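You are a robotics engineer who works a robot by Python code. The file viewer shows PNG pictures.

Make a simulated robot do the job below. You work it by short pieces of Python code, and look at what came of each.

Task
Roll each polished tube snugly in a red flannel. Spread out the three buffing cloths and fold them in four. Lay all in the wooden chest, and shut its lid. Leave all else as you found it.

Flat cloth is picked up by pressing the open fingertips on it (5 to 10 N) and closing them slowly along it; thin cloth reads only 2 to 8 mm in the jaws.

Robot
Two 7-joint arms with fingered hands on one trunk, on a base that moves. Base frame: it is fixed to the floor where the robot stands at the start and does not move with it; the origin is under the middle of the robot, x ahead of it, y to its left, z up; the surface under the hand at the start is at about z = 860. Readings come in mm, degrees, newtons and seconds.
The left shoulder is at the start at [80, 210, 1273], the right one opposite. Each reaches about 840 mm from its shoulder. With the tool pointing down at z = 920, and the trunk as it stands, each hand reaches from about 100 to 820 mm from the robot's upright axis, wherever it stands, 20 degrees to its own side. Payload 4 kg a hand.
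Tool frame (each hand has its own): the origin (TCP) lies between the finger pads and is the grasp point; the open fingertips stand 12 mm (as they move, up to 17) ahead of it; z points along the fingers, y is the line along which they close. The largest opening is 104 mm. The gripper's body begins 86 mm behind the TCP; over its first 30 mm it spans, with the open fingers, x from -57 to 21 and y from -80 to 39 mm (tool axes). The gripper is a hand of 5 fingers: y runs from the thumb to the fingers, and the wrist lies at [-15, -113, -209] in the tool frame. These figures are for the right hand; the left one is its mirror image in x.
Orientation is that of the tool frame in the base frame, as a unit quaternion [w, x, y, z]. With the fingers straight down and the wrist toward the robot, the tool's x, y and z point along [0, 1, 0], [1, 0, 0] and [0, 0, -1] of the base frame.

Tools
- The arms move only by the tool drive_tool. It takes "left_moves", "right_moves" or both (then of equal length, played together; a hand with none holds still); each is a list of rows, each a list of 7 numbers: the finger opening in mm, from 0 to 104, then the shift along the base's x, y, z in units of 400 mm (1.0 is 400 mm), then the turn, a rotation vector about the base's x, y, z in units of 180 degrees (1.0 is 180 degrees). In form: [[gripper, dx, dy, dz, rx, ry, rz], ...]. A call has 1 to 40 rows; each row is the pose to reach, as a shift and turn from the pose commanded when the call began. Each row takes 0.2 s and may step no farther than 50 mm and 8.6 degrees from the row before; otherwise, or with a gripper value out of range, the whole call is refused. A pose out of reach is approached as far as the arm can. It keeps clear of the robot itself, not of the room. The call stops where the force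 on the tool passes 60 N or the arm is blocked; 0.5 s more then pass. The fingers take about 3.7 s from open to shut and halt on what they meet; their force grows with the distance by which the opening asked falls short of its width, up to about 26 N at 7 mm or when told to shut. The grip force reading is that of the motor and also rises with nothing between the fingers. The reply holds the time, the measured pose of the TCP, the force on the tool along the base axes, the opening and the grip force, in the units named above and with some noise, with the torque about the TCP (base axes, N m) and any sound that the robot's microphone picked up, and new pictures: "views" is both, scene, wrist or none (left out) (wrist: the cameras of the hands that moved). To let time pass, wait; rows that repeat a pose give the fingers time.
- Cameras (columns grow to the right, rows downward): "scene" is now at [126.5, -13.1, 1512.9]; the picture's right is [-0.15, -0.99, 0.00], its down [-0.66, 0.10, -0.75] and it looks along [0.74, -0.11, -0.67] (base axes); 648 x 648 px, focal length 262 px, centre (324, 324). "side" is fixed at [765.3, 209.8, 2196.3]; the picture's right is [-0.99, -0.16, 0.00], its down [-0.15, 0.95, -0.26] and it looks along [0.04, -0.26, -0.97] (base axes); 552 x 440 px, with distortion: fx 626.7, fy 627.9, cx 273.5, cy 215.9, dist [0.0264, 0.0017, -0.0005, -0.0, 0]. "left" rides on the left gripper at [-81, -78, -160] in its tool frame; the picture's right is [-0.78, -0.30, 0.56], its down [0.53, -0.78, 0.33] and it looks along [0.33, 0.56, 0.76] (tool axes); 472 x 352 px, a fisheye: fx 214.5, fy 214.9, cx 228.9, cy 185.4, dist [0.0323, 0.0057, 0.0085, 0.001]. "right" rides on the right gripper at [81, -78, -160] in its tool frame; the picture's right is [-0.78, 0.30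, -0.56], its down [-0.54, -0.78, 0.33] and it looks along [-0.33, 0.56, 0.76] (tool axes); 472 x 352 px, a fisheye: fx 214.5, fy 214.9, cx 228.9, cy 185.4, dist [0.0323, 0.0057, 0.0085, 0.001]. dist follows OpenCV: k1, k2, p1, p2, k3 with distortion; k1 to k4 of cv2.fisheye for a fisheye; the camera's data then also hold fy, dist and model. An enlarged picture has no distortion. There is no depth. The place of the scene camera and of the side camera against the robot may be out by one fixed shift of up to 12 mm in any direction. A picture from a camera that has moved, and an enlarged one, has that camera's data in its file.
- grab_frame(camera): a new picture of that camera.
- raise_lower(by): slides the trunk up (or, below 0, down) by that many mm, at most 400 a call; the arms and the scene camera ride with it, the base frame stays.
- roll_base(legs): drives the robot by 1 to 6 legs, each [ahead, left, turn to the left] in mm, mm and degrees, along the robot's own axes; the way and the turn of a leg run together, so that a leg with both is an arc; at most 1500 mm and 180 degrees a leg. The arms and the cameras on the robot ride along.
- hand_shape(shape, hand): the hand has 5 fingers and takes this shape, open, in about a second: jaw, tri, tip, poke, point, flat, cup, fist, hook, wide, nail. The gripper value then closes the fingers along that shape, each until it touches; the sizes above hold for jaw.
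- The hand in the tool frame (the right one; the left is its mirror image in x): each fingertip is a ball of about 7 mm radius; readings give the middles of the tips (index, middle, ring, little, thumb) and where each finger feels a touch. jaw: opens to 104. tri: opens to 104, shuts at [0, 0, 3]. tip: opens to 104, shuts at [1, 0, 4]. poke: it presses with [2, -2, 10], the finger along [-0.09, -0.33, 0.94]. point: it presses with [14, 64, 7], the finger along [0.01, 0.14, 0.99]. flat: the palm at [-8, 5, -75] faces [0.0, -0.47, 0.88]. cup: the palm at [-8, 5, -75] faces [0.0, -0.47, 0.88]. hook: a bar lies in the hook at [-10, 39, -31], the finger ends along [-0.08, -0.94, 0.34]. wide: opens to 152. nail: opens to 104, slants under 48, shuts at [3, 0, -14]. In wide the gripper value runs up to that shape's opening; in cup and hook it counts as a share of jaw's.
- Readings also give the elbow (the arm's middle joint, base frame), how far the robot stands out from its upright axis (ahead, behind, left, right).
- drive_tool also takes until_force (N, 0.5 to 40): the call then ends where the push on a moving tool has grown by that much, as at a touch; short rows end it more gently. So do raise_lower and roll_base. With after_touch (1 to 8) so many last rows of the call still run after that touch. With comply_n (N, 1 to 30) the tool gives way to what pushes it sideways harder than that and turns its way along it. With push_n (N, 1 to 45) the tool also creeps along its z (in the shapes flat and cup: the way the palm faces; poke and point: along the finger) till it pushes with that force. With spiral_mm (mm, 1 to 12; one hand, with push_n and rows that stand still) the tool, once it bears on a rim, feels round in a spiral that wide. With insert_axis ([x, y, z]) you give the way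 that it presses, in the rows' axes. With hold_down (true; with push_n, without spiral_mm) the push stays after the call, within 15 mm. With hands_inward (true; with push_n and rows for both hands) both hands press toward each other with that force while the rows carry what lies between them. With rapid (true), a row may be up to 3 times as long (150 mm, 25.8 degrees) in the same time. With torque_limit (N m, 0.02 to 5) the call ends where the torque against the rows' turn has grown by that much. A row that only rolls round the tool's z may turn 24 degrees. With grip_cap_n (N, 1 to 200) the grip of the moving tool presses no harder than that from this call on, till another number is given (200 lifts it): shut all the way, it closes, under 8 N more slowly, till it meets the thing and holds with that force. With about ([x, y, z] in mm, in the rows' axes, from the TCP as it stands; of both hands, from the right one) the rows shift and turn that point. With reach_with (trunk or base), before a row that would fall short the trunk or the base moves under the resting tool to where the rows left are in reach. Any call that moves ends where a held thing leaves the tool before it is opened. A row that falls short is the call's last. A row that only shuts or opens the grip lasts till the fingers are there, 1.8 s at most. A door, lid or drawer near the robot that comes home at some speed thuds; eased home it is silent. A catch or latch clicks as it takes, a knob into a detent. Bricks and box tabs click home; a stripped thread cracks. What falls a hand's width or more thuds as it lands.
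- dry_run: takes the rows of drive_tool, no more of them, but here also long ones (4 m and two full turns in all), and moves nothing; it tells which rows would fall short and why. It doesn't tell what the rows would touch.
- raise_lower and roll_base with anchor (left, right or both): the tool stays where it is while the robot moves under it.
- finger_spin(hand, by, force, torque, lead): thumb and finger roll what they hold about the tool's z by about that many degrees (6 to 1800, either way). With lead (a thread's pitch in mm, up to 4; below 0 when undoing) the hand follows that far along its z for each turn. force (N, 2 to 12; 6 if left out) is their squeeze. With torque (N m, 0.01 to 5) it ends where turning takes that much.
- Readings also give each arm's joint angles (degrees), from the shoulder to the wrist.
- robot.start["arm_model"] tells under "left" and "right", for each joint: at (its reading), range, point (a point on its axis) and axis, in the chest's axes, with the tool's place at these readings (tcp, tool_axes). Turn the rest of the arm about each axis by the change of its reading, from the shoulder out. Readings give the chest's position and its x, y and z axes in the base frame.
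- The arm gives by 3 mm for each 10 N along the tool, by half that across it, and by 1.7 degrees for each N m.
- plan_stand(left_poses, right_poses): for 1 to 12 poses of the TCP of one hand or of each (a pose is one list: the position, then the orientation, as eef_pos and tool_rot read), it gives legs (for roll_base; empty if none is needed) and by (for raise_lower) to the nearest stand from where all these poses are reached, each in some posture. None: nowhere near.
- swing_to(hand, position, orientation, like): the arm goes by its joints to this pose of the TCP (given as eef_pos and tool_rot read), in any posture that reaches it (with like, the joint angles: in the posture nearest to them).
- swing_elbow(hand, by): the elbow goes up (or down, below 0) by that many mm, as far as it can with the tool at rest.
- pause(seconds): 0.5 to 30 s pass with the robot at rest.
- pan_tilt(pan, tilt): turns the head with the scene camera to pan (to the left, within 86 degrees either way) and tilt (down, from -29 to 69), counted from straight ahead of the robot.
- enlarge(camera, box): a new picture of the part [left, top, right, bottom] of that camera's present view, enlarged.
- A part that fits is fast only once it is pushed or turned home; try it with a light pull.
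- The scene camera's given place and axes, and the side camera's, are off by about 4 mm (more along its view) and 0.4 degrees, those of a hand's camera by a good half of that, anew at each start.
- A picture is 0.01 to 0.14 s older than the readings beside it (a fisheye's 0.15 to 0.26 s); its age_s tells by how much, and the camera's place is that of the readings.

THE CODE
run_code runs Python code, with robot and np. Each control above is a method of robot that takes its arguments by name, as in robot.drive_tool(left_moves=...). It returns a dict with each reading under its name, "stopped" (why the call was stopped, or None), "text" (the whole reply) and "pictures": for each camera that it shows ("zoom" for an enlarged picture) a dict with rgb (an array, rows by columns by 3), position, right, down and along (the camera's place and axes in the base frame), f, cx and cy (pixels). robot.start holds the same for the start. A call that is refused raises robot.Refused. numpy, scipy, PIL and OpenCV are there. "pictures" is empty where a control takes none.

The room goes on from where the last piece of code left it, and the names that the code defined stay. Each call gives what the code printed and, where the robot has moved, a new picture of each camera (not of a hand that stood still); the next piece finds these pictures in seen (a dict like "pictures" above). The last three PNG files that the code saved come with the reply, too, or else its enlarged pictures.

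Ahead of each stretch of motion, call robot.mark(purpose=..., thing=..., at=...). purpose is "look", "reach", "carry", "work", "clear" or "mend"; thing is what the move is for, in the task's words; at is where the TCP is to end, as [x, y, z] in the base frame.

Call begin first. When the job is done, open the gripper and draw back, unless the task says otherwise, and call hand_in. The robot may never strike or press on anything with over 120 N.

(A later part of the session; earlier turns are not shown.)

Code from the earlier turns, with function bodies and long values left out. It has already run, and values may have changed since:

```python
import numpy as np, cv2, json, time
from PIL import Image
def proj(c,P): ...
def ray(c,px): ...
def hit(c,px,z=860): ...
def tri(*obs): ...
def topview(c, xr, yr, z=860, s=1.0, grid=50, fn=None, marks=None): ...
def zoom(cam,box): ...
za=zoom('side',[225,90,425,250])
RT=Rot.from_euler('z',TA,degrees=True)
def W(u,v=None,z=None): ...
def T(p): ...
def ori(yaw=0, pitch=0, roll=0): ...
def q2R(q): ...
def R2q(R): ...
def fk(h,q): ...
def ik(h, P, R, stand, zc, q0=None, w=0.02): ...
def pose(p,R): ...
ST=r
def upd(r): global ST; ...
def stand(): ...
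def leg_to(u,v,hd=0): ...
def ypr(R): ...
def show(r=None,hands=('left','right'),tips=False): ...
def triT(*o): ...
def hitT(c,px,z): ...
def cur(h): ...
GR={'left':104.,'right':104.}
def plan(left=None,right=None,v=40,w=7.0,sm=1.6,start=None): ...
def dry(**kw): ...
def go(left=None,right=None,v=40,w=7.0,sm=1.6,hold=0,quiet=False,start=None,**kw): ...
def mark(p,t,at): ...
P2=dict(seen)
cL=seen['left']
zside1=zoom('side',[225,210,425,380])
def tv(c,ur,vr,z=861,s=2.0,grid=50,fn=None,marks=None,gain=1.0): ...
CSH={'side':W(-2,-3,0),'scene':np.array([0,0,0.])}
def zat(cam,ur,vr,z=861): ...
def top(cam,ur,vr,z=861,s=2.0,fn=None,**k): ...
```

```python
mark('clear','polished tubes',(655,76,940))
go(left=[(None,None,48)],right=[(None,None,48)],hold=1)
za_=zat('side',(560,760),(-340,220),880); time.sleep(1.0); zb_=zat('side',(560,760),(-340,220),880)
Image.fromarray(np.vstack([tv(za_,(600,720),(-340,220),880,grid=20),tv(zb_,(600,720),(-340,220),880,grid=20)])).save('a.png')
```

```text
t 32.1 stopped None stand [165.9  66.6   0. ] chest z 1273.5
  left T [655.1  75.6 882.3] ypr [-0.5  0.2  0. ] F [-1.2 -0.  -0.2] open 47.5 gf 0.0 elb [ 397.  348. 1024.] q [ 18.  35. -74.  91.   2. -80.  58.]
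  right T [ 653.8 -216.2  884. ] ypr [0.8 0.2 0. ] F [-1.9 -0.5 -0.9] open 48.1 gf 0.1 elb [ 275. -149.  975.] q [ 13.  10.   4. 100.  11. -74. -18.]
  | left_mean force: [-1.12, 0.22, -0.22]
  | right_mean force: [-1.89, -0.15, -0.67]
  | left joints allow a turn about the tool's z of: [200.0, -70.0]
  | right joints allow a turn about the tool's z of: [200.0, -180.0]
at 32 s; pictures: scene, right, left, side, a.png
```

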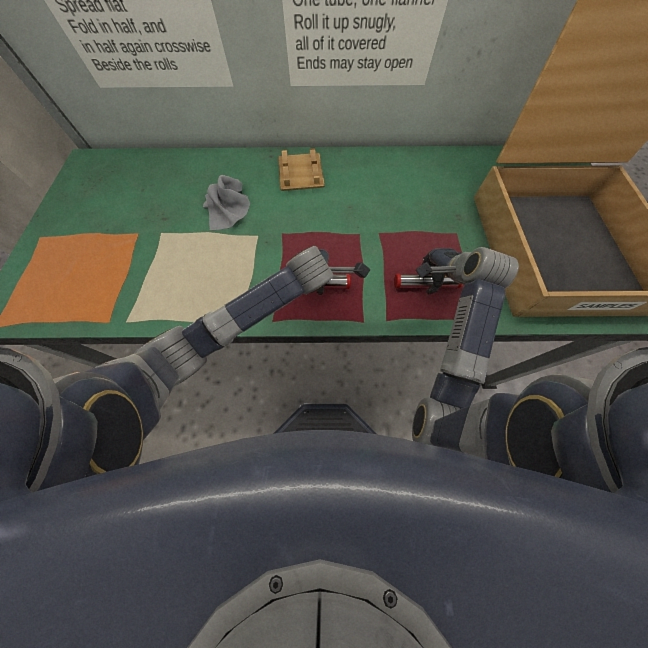

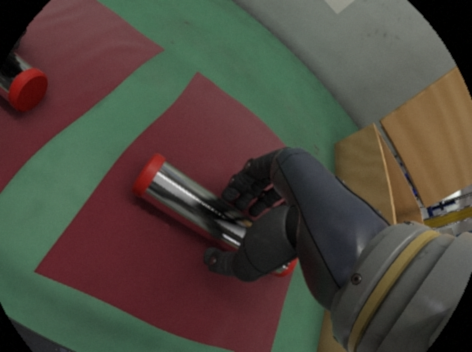

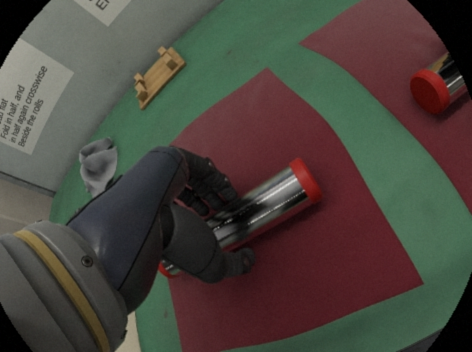

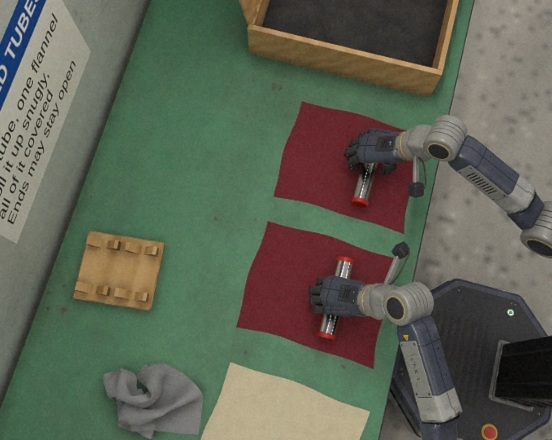

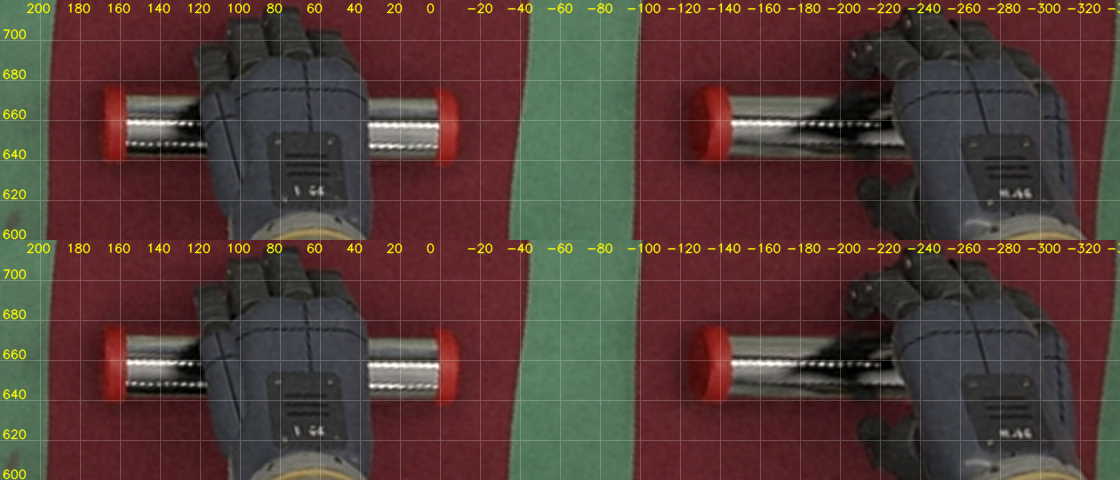

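```python
zs1=dict(zside1); zs1['position']=zs1['position']+CSH['side']
tv(zs1,(520,600),(-70,230),s=4,grid=10,fn='a.png',gain=1.5)
def hd(yaw): return np.array([np.cos(np.radians(yaw)),np.sin(np.radians(yaw)),0])
kw=dict(left=[((655,76,925),None,None,20),((610,150,935),ori(-14,1),38),((575,168,905),ori(-20,1.5),32,25),((575,168,878),None,None,12)],
        right=[((654,-216,927),None,None,20),((600,-80,940),ori(14,1),38),((574,-8,905),ori(20,1.5),32,25),((574,-8,878),None,None,12)])
dry(**kw)
```

```text
14 rows: every row is in reach
left fingertips at the last pose, as now bent (base frame): [[615.0, 84.0, 875.0], [623.0, 100.0, 875.0], [631.0, 114.0, 879.0], [638.0, 128.0, 892.0], [561.0, 118.0, 874.0]]
right fingertips at the last pose, as now bent (base frame): [[598.0, -58.0, 874.0], [602.0, -74.0, 875.0], [606.0, -91.0, 877.0], [612.0, -105.0, 890.0], [539.0, -78.0, 874.0]]
at 32 s; pictures: scene, side, a.png
```

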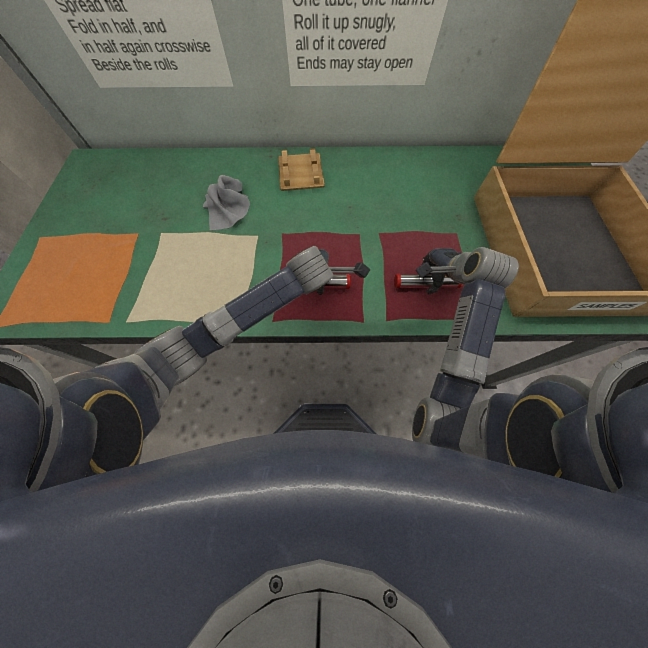

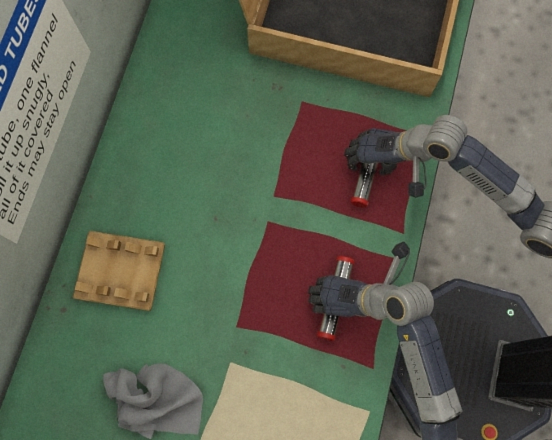

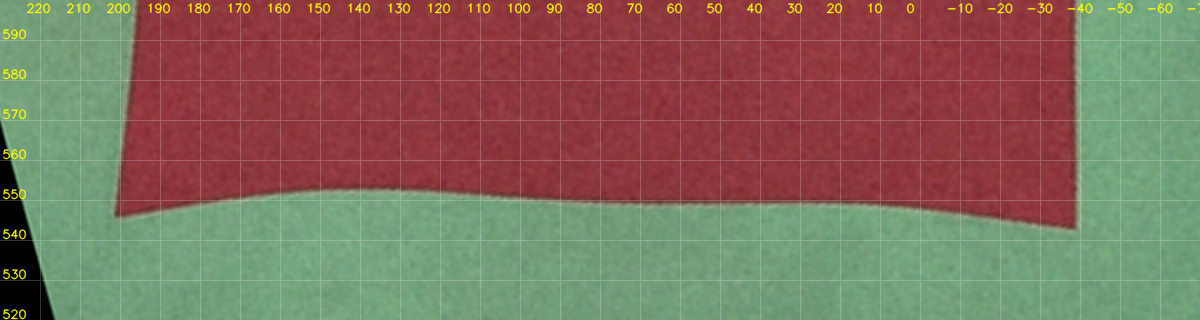

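```python
mark('reach','near edge of the first red flannel',(575,166,873))
kw=dict(left=[((655,76,925),None,None,20),((610,150,935),ori(-14,1),38),((576,166,905),ori(-20,1.5),32,25),((576,166,877),None,None,12)],
        right=[((654,-216,927),None,None,20),((600,-80,940),ori(14,1),38),((573,-6,905),ori(20,1.5),32,25),((573,-6,877),None,None,12)])
go(**kw); print(ST['left_fingertips'],ST['right_fingertips'])
zl_=zoom('left',[130,130,330,330]); zr_=zoom('right',[130,130,330,330])
```

```text
t 36.0 stopped None stand [165.9  66.6   0. ] chest z 1273.6
  left T [576.3 165.1 877.3] ypr [-20.2   1.2  -0.1] F [-0.7  0.4 -2. ] open 32.4 gf 0.0 elb [ 262.  425. 1012.] q [  77.   28. -112.  113.   11.  -65.   25.]
  right T [572.7  -5.4 877. ] ypr [19.8  1.2 -0.2] F [-1.4 -0.4  0.4] open 31.9 gf 0.0 elb [ 201. -152.  976.] q [ -6.  -5. -14. 112.  -1. -69.  -0.]
  | left joints allow a turn about the tool's z of: [220.0, -130.0]
  | right joints allow a turn about the tool's z of: [90.0, -220.0]
[[-5.2, 22.0, 3.4], [11.0, 24.2, 4.3], [26.8, 23.7, 0.0], [42.6, 25.9, -13.3], [0.0, -24.6, 3.3]] [[5.8, 22.9, 3.1], [-11.3, 22.6, 3.9], [-27.0, 22.5, 0.4], [-42.0, 24.3, -12.6], [0.0, -24.0, 3.0]]
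at 36 s; pictures: scene, right, left, side, 068_zoom.png, 069_zoom.png
```

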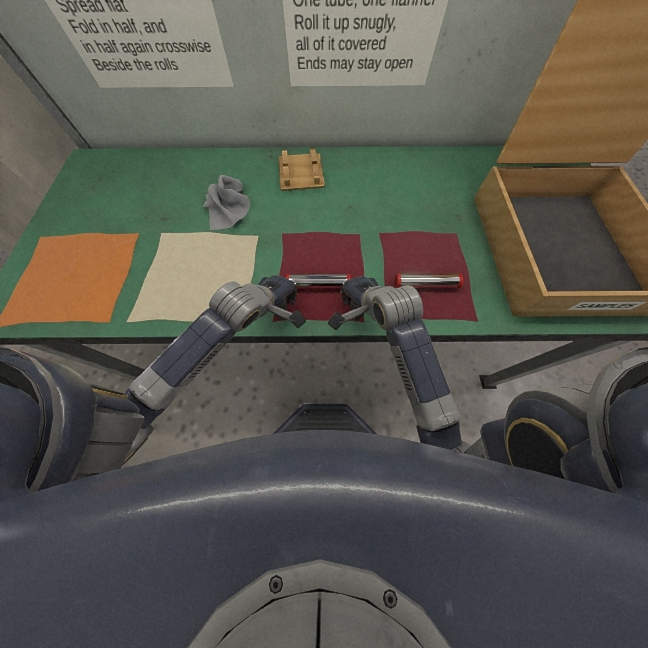

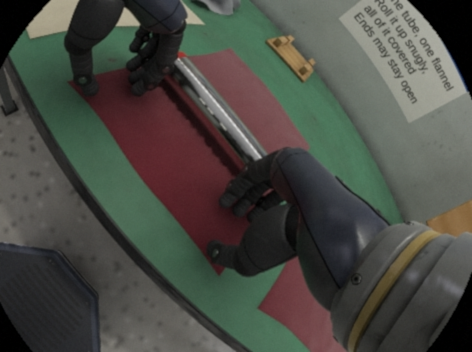

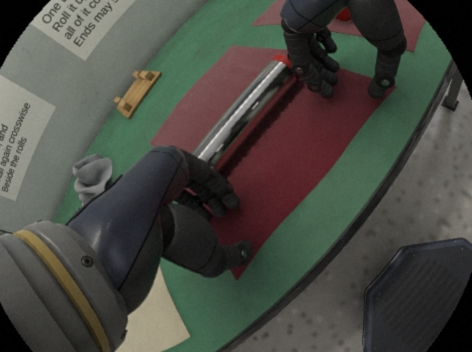

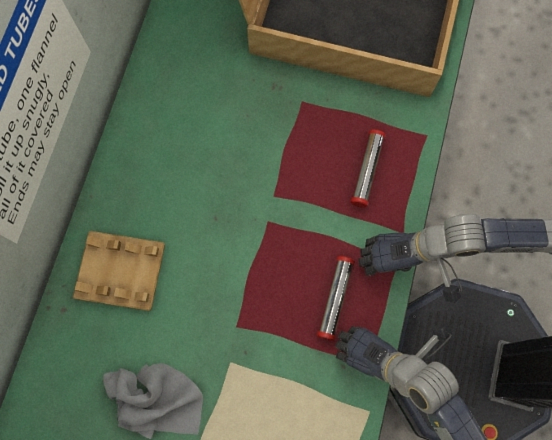

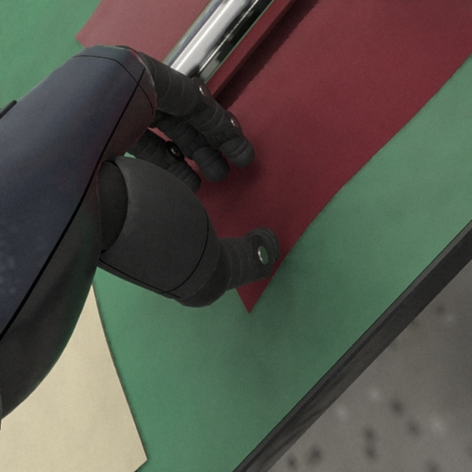

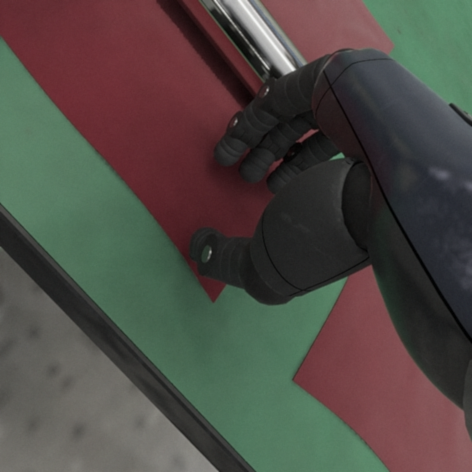

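```python
def tipsT(h):
    p,R=np.array(ST[h+'_eef_pos']),q2R(ST[h+'_tool_rot']); return T(p+R.apply(ST[h+'_fingertips'])).round(1)
print(tipsT('left')[4],hitT(zl_,(290,253),861.5),hitT(zl_,(249,314),861.5))
print(tipsT('right')[4],hitT(zr_,(176,248),861.5),hitT(zr_,(213,303),861.5))
def rows(h,lst):
    # lst of (grip, shift in table frame)
    return [[float(g)]+[float(a) for a in RT.apply(np.array(d,float))/400]+[0,0,0] for g,d in lst]
def raw(show_=True,**kw):
    r=upd(robot.drive_tool(**kw))
    hs=[h for h in ('left','right') if h+'_moves' in kw]
    for h in hs: GR[h]=kw[h+'_moves'][-1][0]
    if show_: show(hands=hs)
    return r
mark('work','pinch up the flannel edge',(575,166,872))
raw(left_moves=rows('left',[(32,(0,0,0))]*5),right_moves=rows('right',[(32,(0,0,0))]*5),push_n=7)
print(tipsT('left'),tipsT('right'))
```

```text
[553.2 173.6 873.5] [547.6 168.6 861.5] [543.  202.5 861.5]
[550.2 -13.5 873.5] [544.7  -7.7 861.5] [540.3 -38.1 861.5]
t 37.2 stopped None stand [165.9  66.6   0. ] chest z 1273.8
  left T [575.2 165.3 872.3] ypr [-20.2   1.1  -0.2] F [-0.6  0.   8.2] open 32.9 gf 0.2 elb [ 261.  425. 1012.] q [  77.   28. -112.  112.   11.  -64.   25.]
  right T [573.1  -4.7 872.5] ypr [19.8  1.2 -0.2] F [-1.8 -1.2  7.7] open 32.4 gf 0.0 elb [ 201. -152.  976.] q [ -6.  -5. -13. 111.  -1. -68.  -0.]
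  | left_mean force: [-0.73, 0.16, 4.86]
  | left_touch: [-, -, -, -, [-3.5, -26.2, 12.3]]
  | right_mean force: [-1.51, -0.03, 3.68]
  | left joints allow a turn about the tool's z of: [220.0, -130.0]
  | right joints allow a turn about the tool's z of: [90.0, -220.0]
[[594.1 152.8 869.3]
 [601.8 167.3 868.4]
 [606.7 182.3 872.7]
 [614.  196.5 886. ]
 [553.4 173.6 869.5]] [[592.7   8.5 869.9]
 [598.2  -7.7 869.1]
 [603.4 -22.5 872.7]
 [609.9 -36.1 885.8]
 [550.6 -12.9 869. ]]
at 37 s; pictures: scene, right, left, side
```

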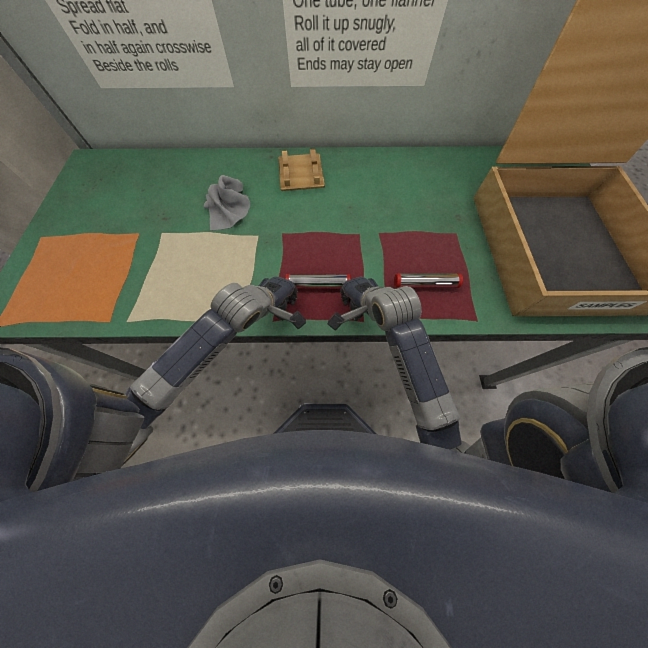

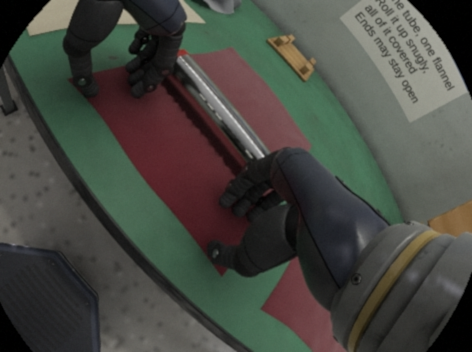

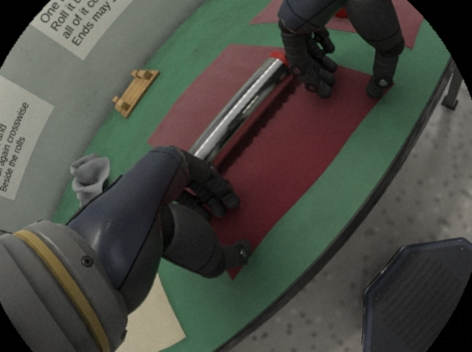

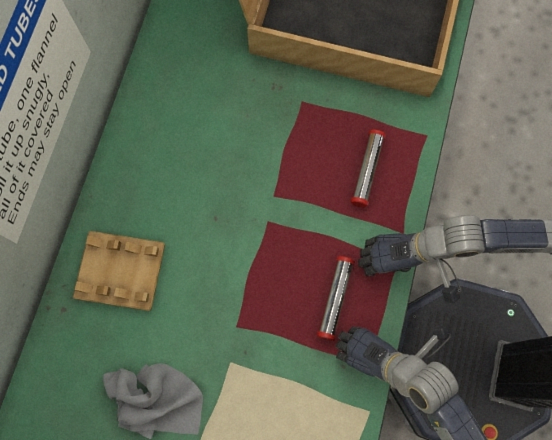

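```python
gs=[28,24,20,16,12,6,0,0,0]
def closing(h,yaw,g0,gs,frac=0.4): return rows(h,[(g,hd(yaw)*frac*(g0-max(g,2))) for g in gs])
raw(left_moves=closing('left',-20,32,gs),right_moves=closing('right',20,32,gs),push_n=7)
print(tipsT('left'),tipsT('right'))
zl_=zoom('left',[130,130,330,330]); zr_=zoom('right',[130,130,330,330])
```

```text
t 39.5 stopped None stand [165.9  66.6   0. ] chest z 1273.7
  left T [586.1 160.3 873.6] ypr [-20.2   1.4  -0.2] F [-0.9 -0.4  9.8] open 0.0 gf 12.3 elb [ 269.  417. 1008.] q [  73.   26. -107.  110.   11.  -65.   24.]
  right T [584.2  -1.3 870.6] ypr [19.8  1.7 -0.1] F [-1.  -1.6  9.4] open 5.2 gf 18.4 elb [ 211. -151.  975.] q [ -7.  -3. -14. 108.  -1. -67.  -0.]
  | left_mean force: [-3.45, 0.14, 10.43]
  | left_touch: [-, -, -, -, [-2.6, -9.0, 10.4]]
  | right_mean force: [-1.67, -1.78, 9.6]
  | left joints allow a turn about the tool's z of: [210.0, -120.0]
  | right joints allow a turn about the tool's z of: [90.0, -210.0]
[[587.5 152.3 869.5]
 [592.6 170.2 868.8]
 [595.3 186.8 873.7]
 [602.6 200.4 885.7]
 [579.1 162.4 868.1]] [[588.3   5.9 868.6]
 [594.5  -9.6 867.6]
 [599.  -25.  871. ]
 [604.7 -38.3 882.6]
 [584.4  -1.5 871.2]]
at 40 s; pictures: scene, right, left, side, 074_zoom.png, 075_zoom.png
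```

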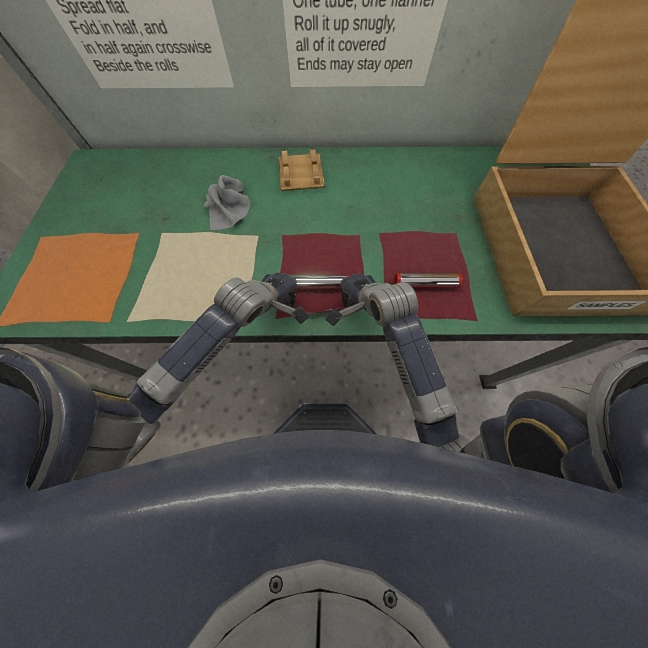

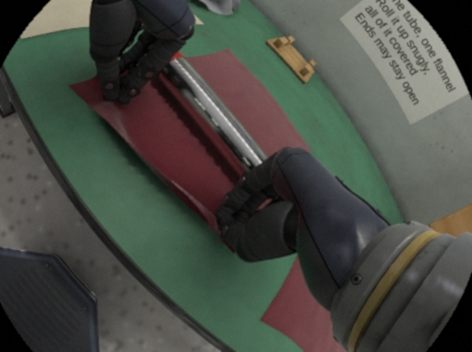

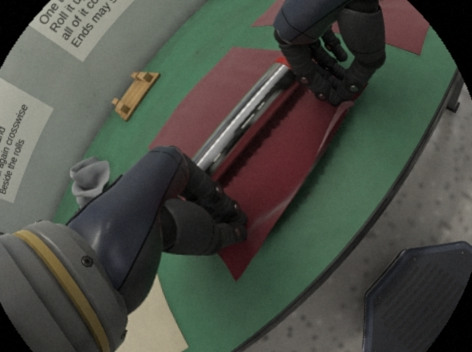

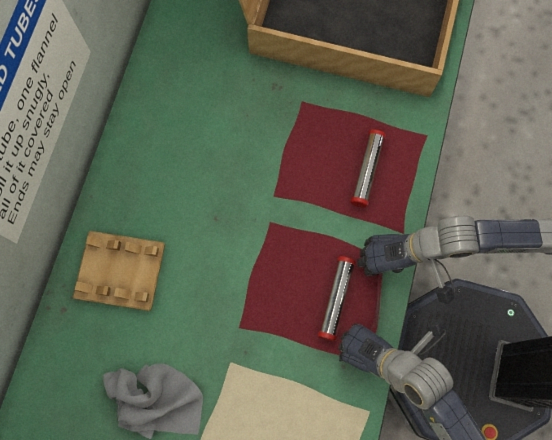

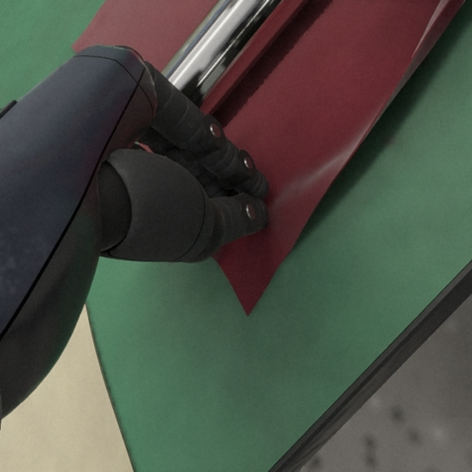

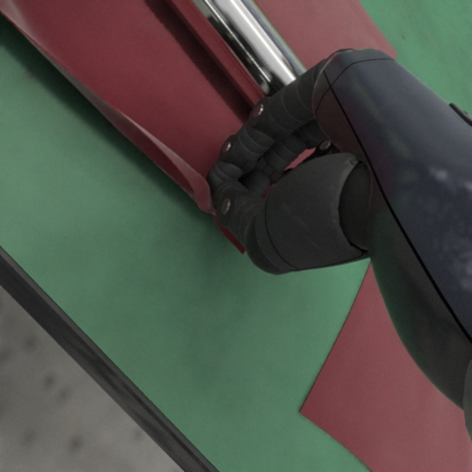

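```python
print('left corner',hitT(zl_,(248,317),861.5))
a1=zoom('right',[50,30,190,170]); a2=zoom('left',[270,20,400,150]); z1=top('side',(520,870),(-70,230),s=2.5,gain=1.4)
Image.fromarray(np.hstack([a1['rgb'],a2['rgb']])).save('a.png')
```

```text
left corner [550.8 196.9 861.5]
at 40 s; pictures: side_top.png, a.png
```

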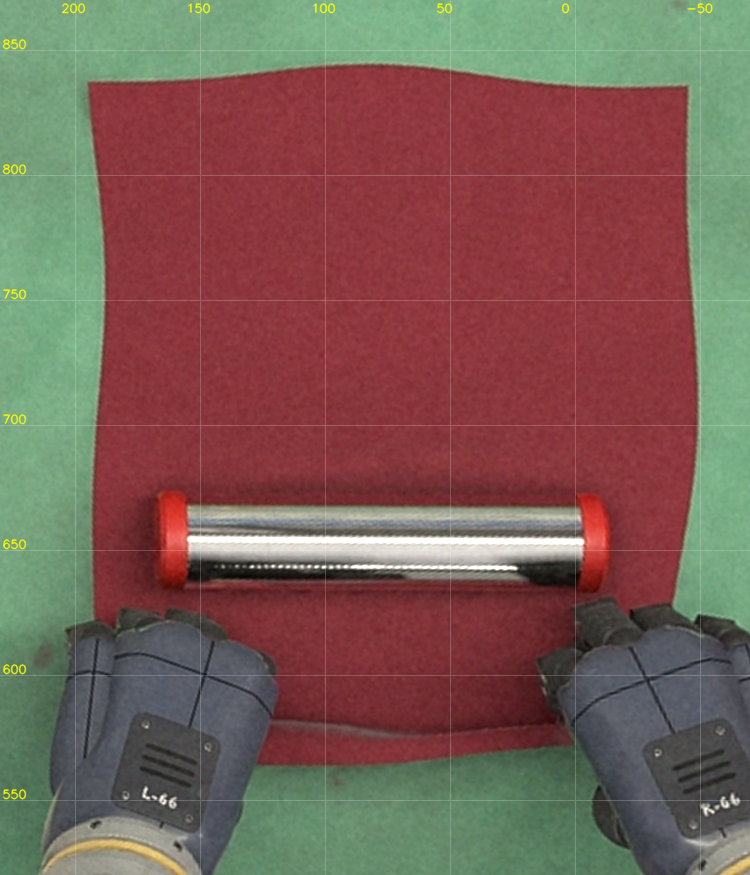

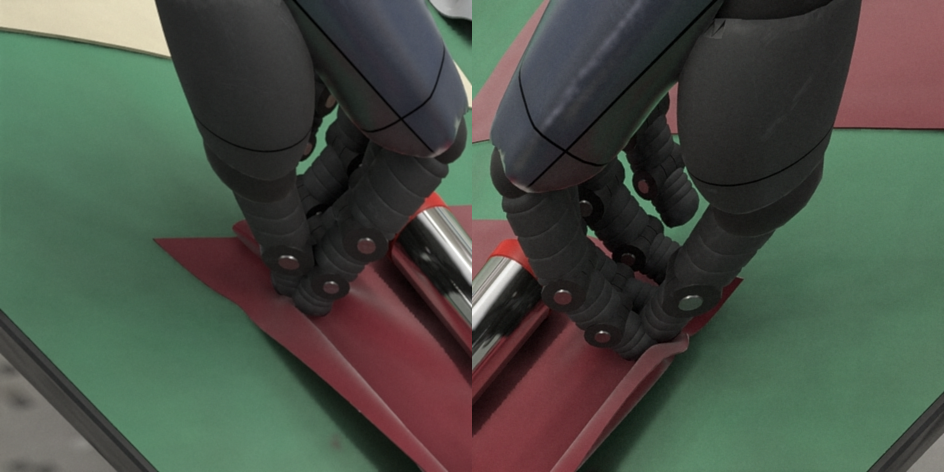

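```python
def zp(cam,P,half=40,gain=1.6):
    c=robot.grab_frame(camera=cam)['pictures'][cam]; q=proj(c,W(P)); Hh,Ww=c['rgb'].shape[:2]
    x0=int(np.clip(q[0]-half,0,Ww-2*half)); y0=int(np.clip(q[1]-half,0,Hh-2*half))
    z=dict(zoom(cam,[x0,y0,x0+2*half,y0+2*half]))
    if cam in CSH: z['position']=z['position']+CSH[cam]
    z['img']=(255*np.clip(z['rgb']/255.*gain,0,1)**0.8).astype(np.uint8); return z
def sheet(zs,fn='a.png',cols=2,size=472):
    ims=[cv2.resize(z['img'] if isinstance(z,dict) else z,(size,size)) for z in zs]
    while len(ims)%cols: ims.append(np.zeros_like(ims[0]))
    Image.fromarray(np.vstack([np.hstack(ims[i:i+cols]) for i in range(0,len(ims),cols)])).save(fn)
pl,pr=cur('left')[0],cur('right')[0]
sheet([zp('right',pl,30),zp('left',pr,30),zp('left',pl,35),zp('right',pr,35)])
print(ST['text'])
```

```text
t: 39.5
left_eef_pos: [600.1, 95.0, 873.6]
left_tool_rot: [0.011, 0.85, 0.526, 0.005]
left_contact_force: [-0.9, -0.3, 9.8]
left_mean force: [-3.45, 0.14, 10.43]
left_torque: [-0.02, -0.03, 0.01]
left_opening: 0.0
left_gripper_force: 12.3
left_shape: jaw
left_fingertips: [[-7.0, 4.0, 4.2], [11.6, 2.6, 4.8], [28.1, -0.5, -0.2], [43.3, 2.0, -12.2], [-0.4, -7.4, 5.3]]
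left_touch: [-, -, -, -, [-2.6, -9.0, 10.4]]
left_joint angles: [72.8, 26.5, -107.4, 110.0, 11.2, -64.6, 23.5]
left_elbow: [313.0, 385.0, 1008.0]
right_eef_pos: [580.5, -65.4, 870.6]
right_tool_rot: [0.01, 0.619, 0.785, 0.011]
right_contact_force: [-1.2, -1.5, 9.4]
right_mean force: [-1.67, -1.78, 9.6]
right_torque: [0.34, -0.24, 0.01]
right_opening: 5.2
right_gripper_force: 18.4
right_shape: jaw
right_fingertips: [[5.4, 6.3, 2.2], [-11.3, 6.8, 3.2], [-27.3, 5.9, -0.2], [-41.8, 7.1, -11.7], [-0.3, 0.2, -0.6]]
right_joint angles: [-6.6, -2.7, -13.6, 108.5, -0.7, -67.2, -0.1]
right_elbow: [193.0, -173.0, 975.0]
left joints allow a turn about the tool's z of: [210.0, -120.0]
right joints allow a turn about the tool's z of: [90.0, -210.0]
trunk travel left (down, up): [-649.0, 191.0]
robot x, y, heading: [172.2, 48.0, -6.3]
stands out: [470.0, 270.0, 420.0, 280.0]
chest position: [170.0, 49.8, 1273.7]
chest axes: [[0.9935, -0.114, 0.0006], [0.114, 0.9935, 0.0], [-0.0006, 0.0001, 1.0]]
head pan, tilt: [-0.1, 65.9]
at 40 s; pictures: a.png
```

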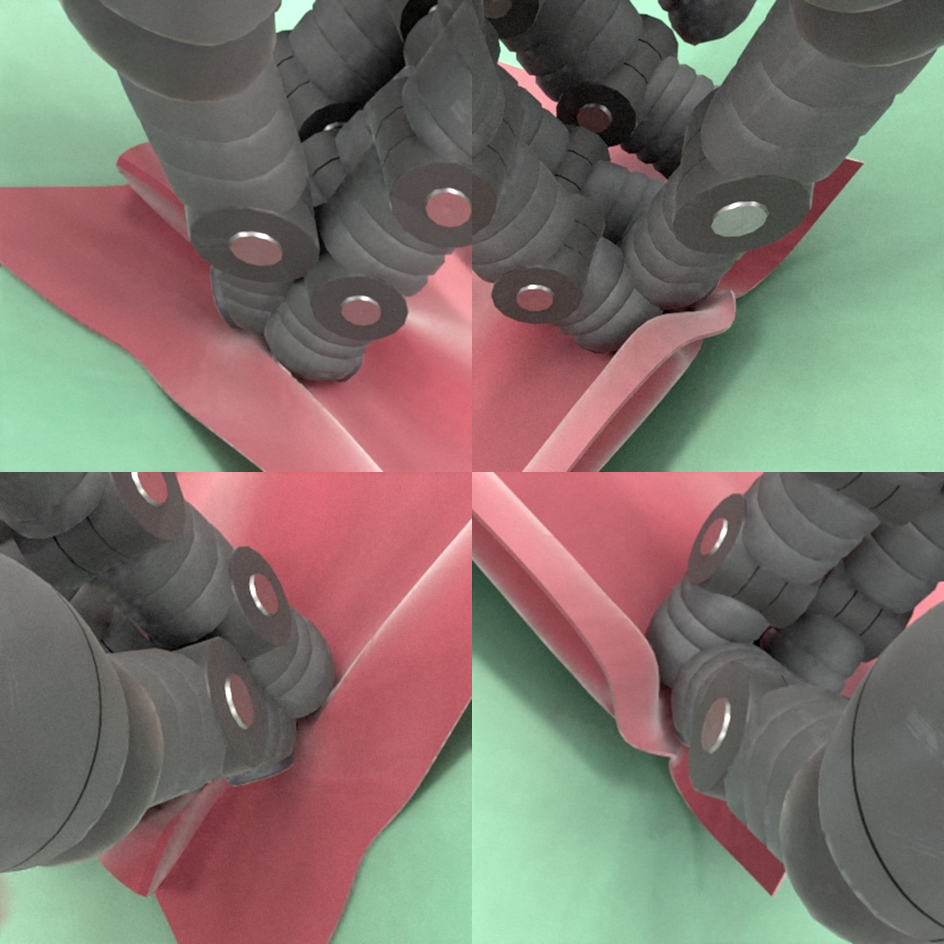

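```python
mark('work','lift the flannel edge over the tube',(598,160,893))
go(left=[((595,160,893),None,None,7)],right=[((593,-1,892),None,None,7)]); print(ST['left_fingertips'],ST['right_fingertips'])
pl,pr=cur('left')[0],cur('right')[0]
sheet([zp('right',pl,45),zp('left',pr,45),zp('left',pl,55),zp('right',pr,55)])
```

```text
t 42.5 stopped None stand [165.9  66.6   0. ] chest z 1273.6
  left T [596.5 161.  888.3] ypr [-20.2   1.2  -0.1] F [-0.6 -1.4 -1.6] open 0.0 gf 18.0 elb [ 279.  412. 1007.] q [  68.   26. -101.  111.   13.  -68.   22.]
  right T [593.6  -1.4 887.3] ypr [19.8  1.2 -0.2] F [-2.  -0.2 -1.4] open 0.1 gf 18.1 elb [ 227. -149.  974.] q [ -6.   0. -14. 110.  -0. -72.   0.]
  | left joints allow a turn about the tool's z of: [210.0, -80.0]
  | right joints allow a turn about the tool's z of: [90.0, -210.0]
[[-7.2, 2.3, 4.0], [9.4, 0.8, 3.7], [28.1, -0.5, -0.2], [42.5, 1.1, -11.9], [0.6, -0.8, 3.1]] [[6.9, 6.2, 4.3], [-10.2, 5.3, 3.7], [-27.5, 2.7, 0.0], [-42.9, 4.2, -12.2], [-0.3, 2.1, -1.0]]
at 43 s; pictures: scene, right, left, side, a.png
```

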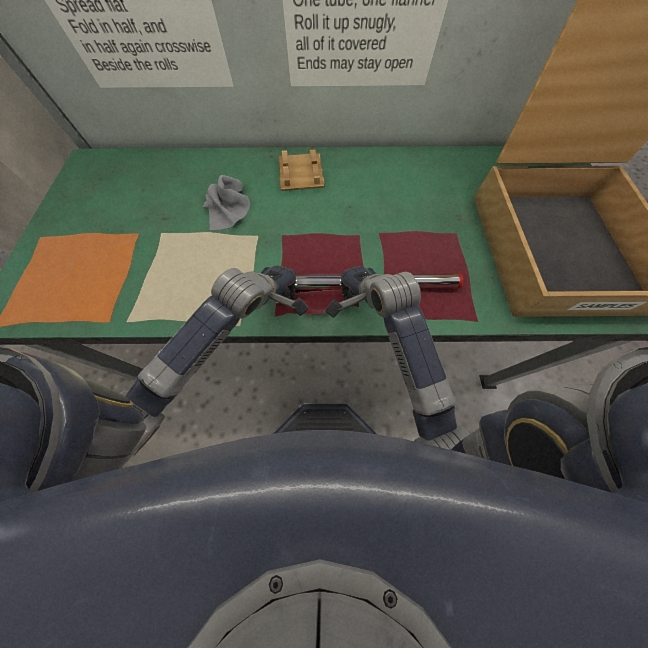

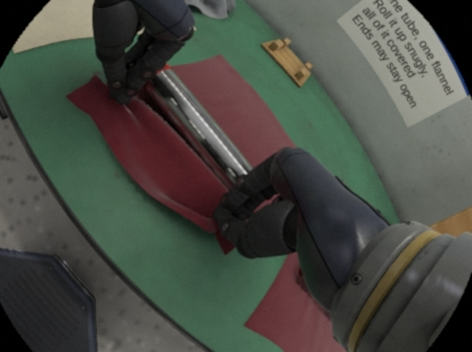

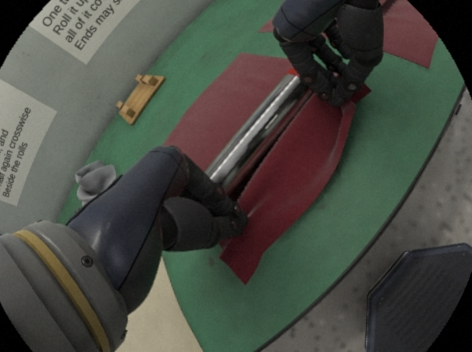

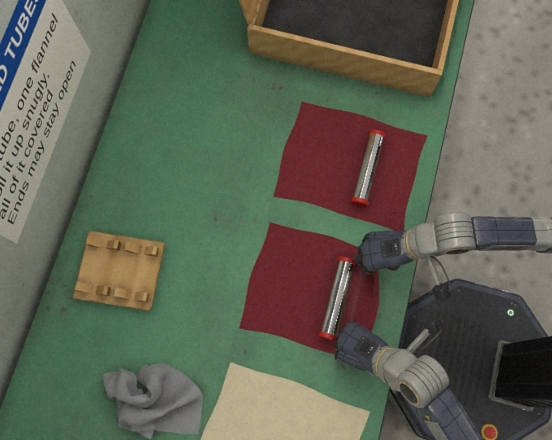

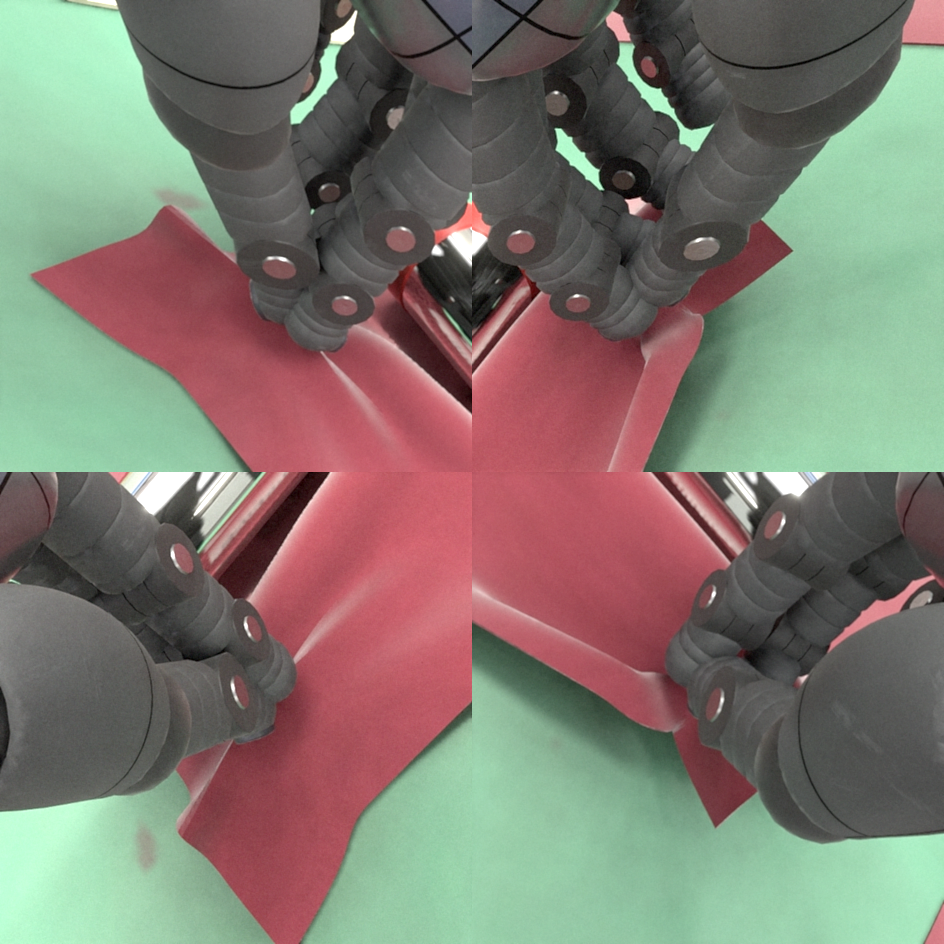

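```python
cl,cr=seen['left'],seen['right']
print('left corner',triT((cr,(66,96)),(cl,(247,284))))
print('right corner',triT((cr,(225,255)),(cl,(371,93))))
print('left ridge',triT((cr,(95,77)),(cl,(220,258))))
a1=zoom('left',[170,40,400,300]); a2=zoom('right',[40,30,290,280]); z1=top('side',(520,870),(-70,230),s=2.5,gain=1.4)
Image.fromarray((255*np.clip(np.hstack([a1['rgb'],a2['rgb']])/255*1.5,0,1)**0.8).astype(np.uint8)).save('a.png')
```

```text
left corner (array([560.1, 198.3, 858.7]), array([0.8, 0.8]))
right corner (array([580.2, -25.9, 871.2]), array([1., 1.]))
left ridge (array([595.6, 200. , 869.4]), array([0., 0.]))
at 43 s; pictures: side_top.png, a.png
```

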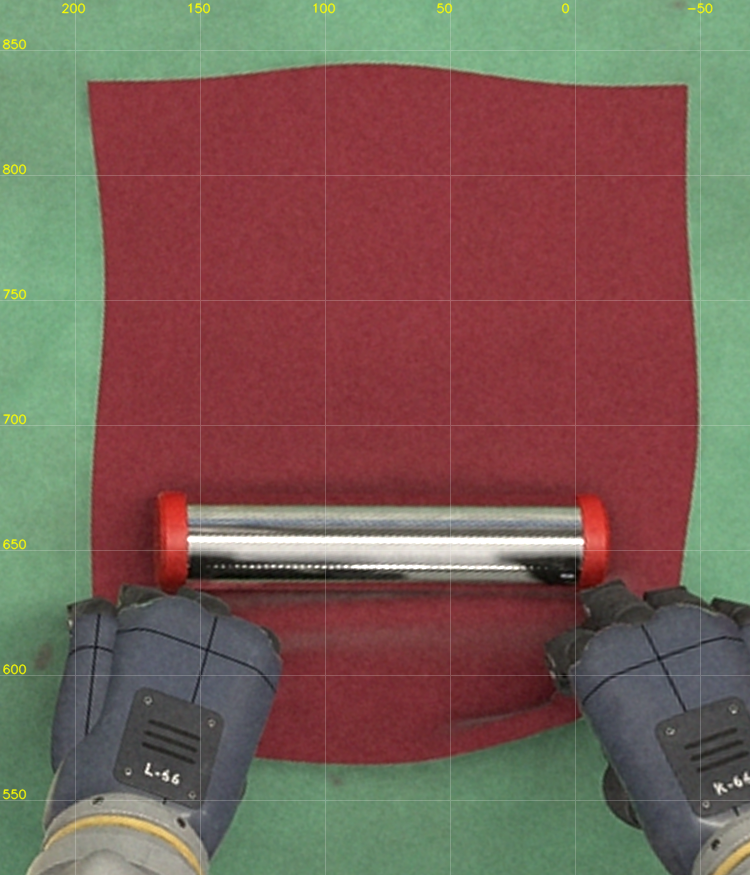

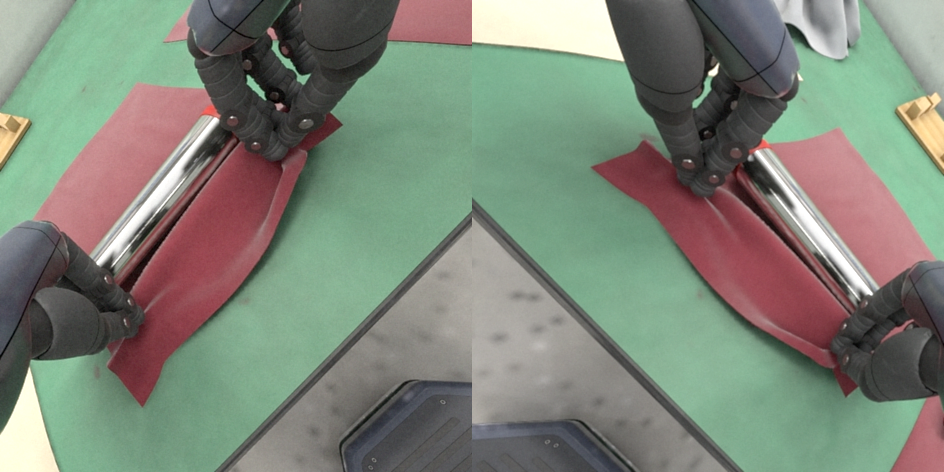

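```python
mark('work','lift the flannel edge over the tube',(632,160,920))
go(left=[((610,160,908),ori(-20,-5),None,12),((632,160,920),ori(-20,-14),None,12)],right=[((608,-1,912),ori(20,-5),None,12),((632,-1,930),ori(20,-14),None,12)])
def look2(fn='a.png',half=110,P=None,gain=1.5):
    P=(cur('left')[0]+cur('right')[0])/2 if P is None else np.array(P,float)
    zs=[zp('left',P,half,gain),zp('right',P,half,gain)]; sheet(zs,fn,size=560); return zs
zz=look2(half=125); z1=top('side',(520,870),(-70,230),s=2.5,gain=1.4)
```

```text
t 44.4 stopped None stand [165.9  66.6   0. ] chest z 1273.6
  left T [631.5 160.  919.9] ypr [-20.1 -13.9  -0.2] F [-1.  -0.6 -1.5] open 0.0 gf 17.9 elb [ 394.  409. 1047.] q [ 36.  42. -73.  98.  32. -86.  25.]
  right T [631.7  -0.5 929.3] ypr [ 20.1 -14.    0.3] F [-1.2 -2.6 -0.9] open 0.1 gf 18.3 elb [ 349. -133.  992.] q [ -8.  24. -13.  97.   5. -97.   2.]
  | left joints allow a turn about the tool's z of: [140.0, -60.0]
  | right joints allow a turn about the tool's z of: [150.0, -140.0]
at 44 s; pictures: scene, right, left, side, a.png, side_top.png
```

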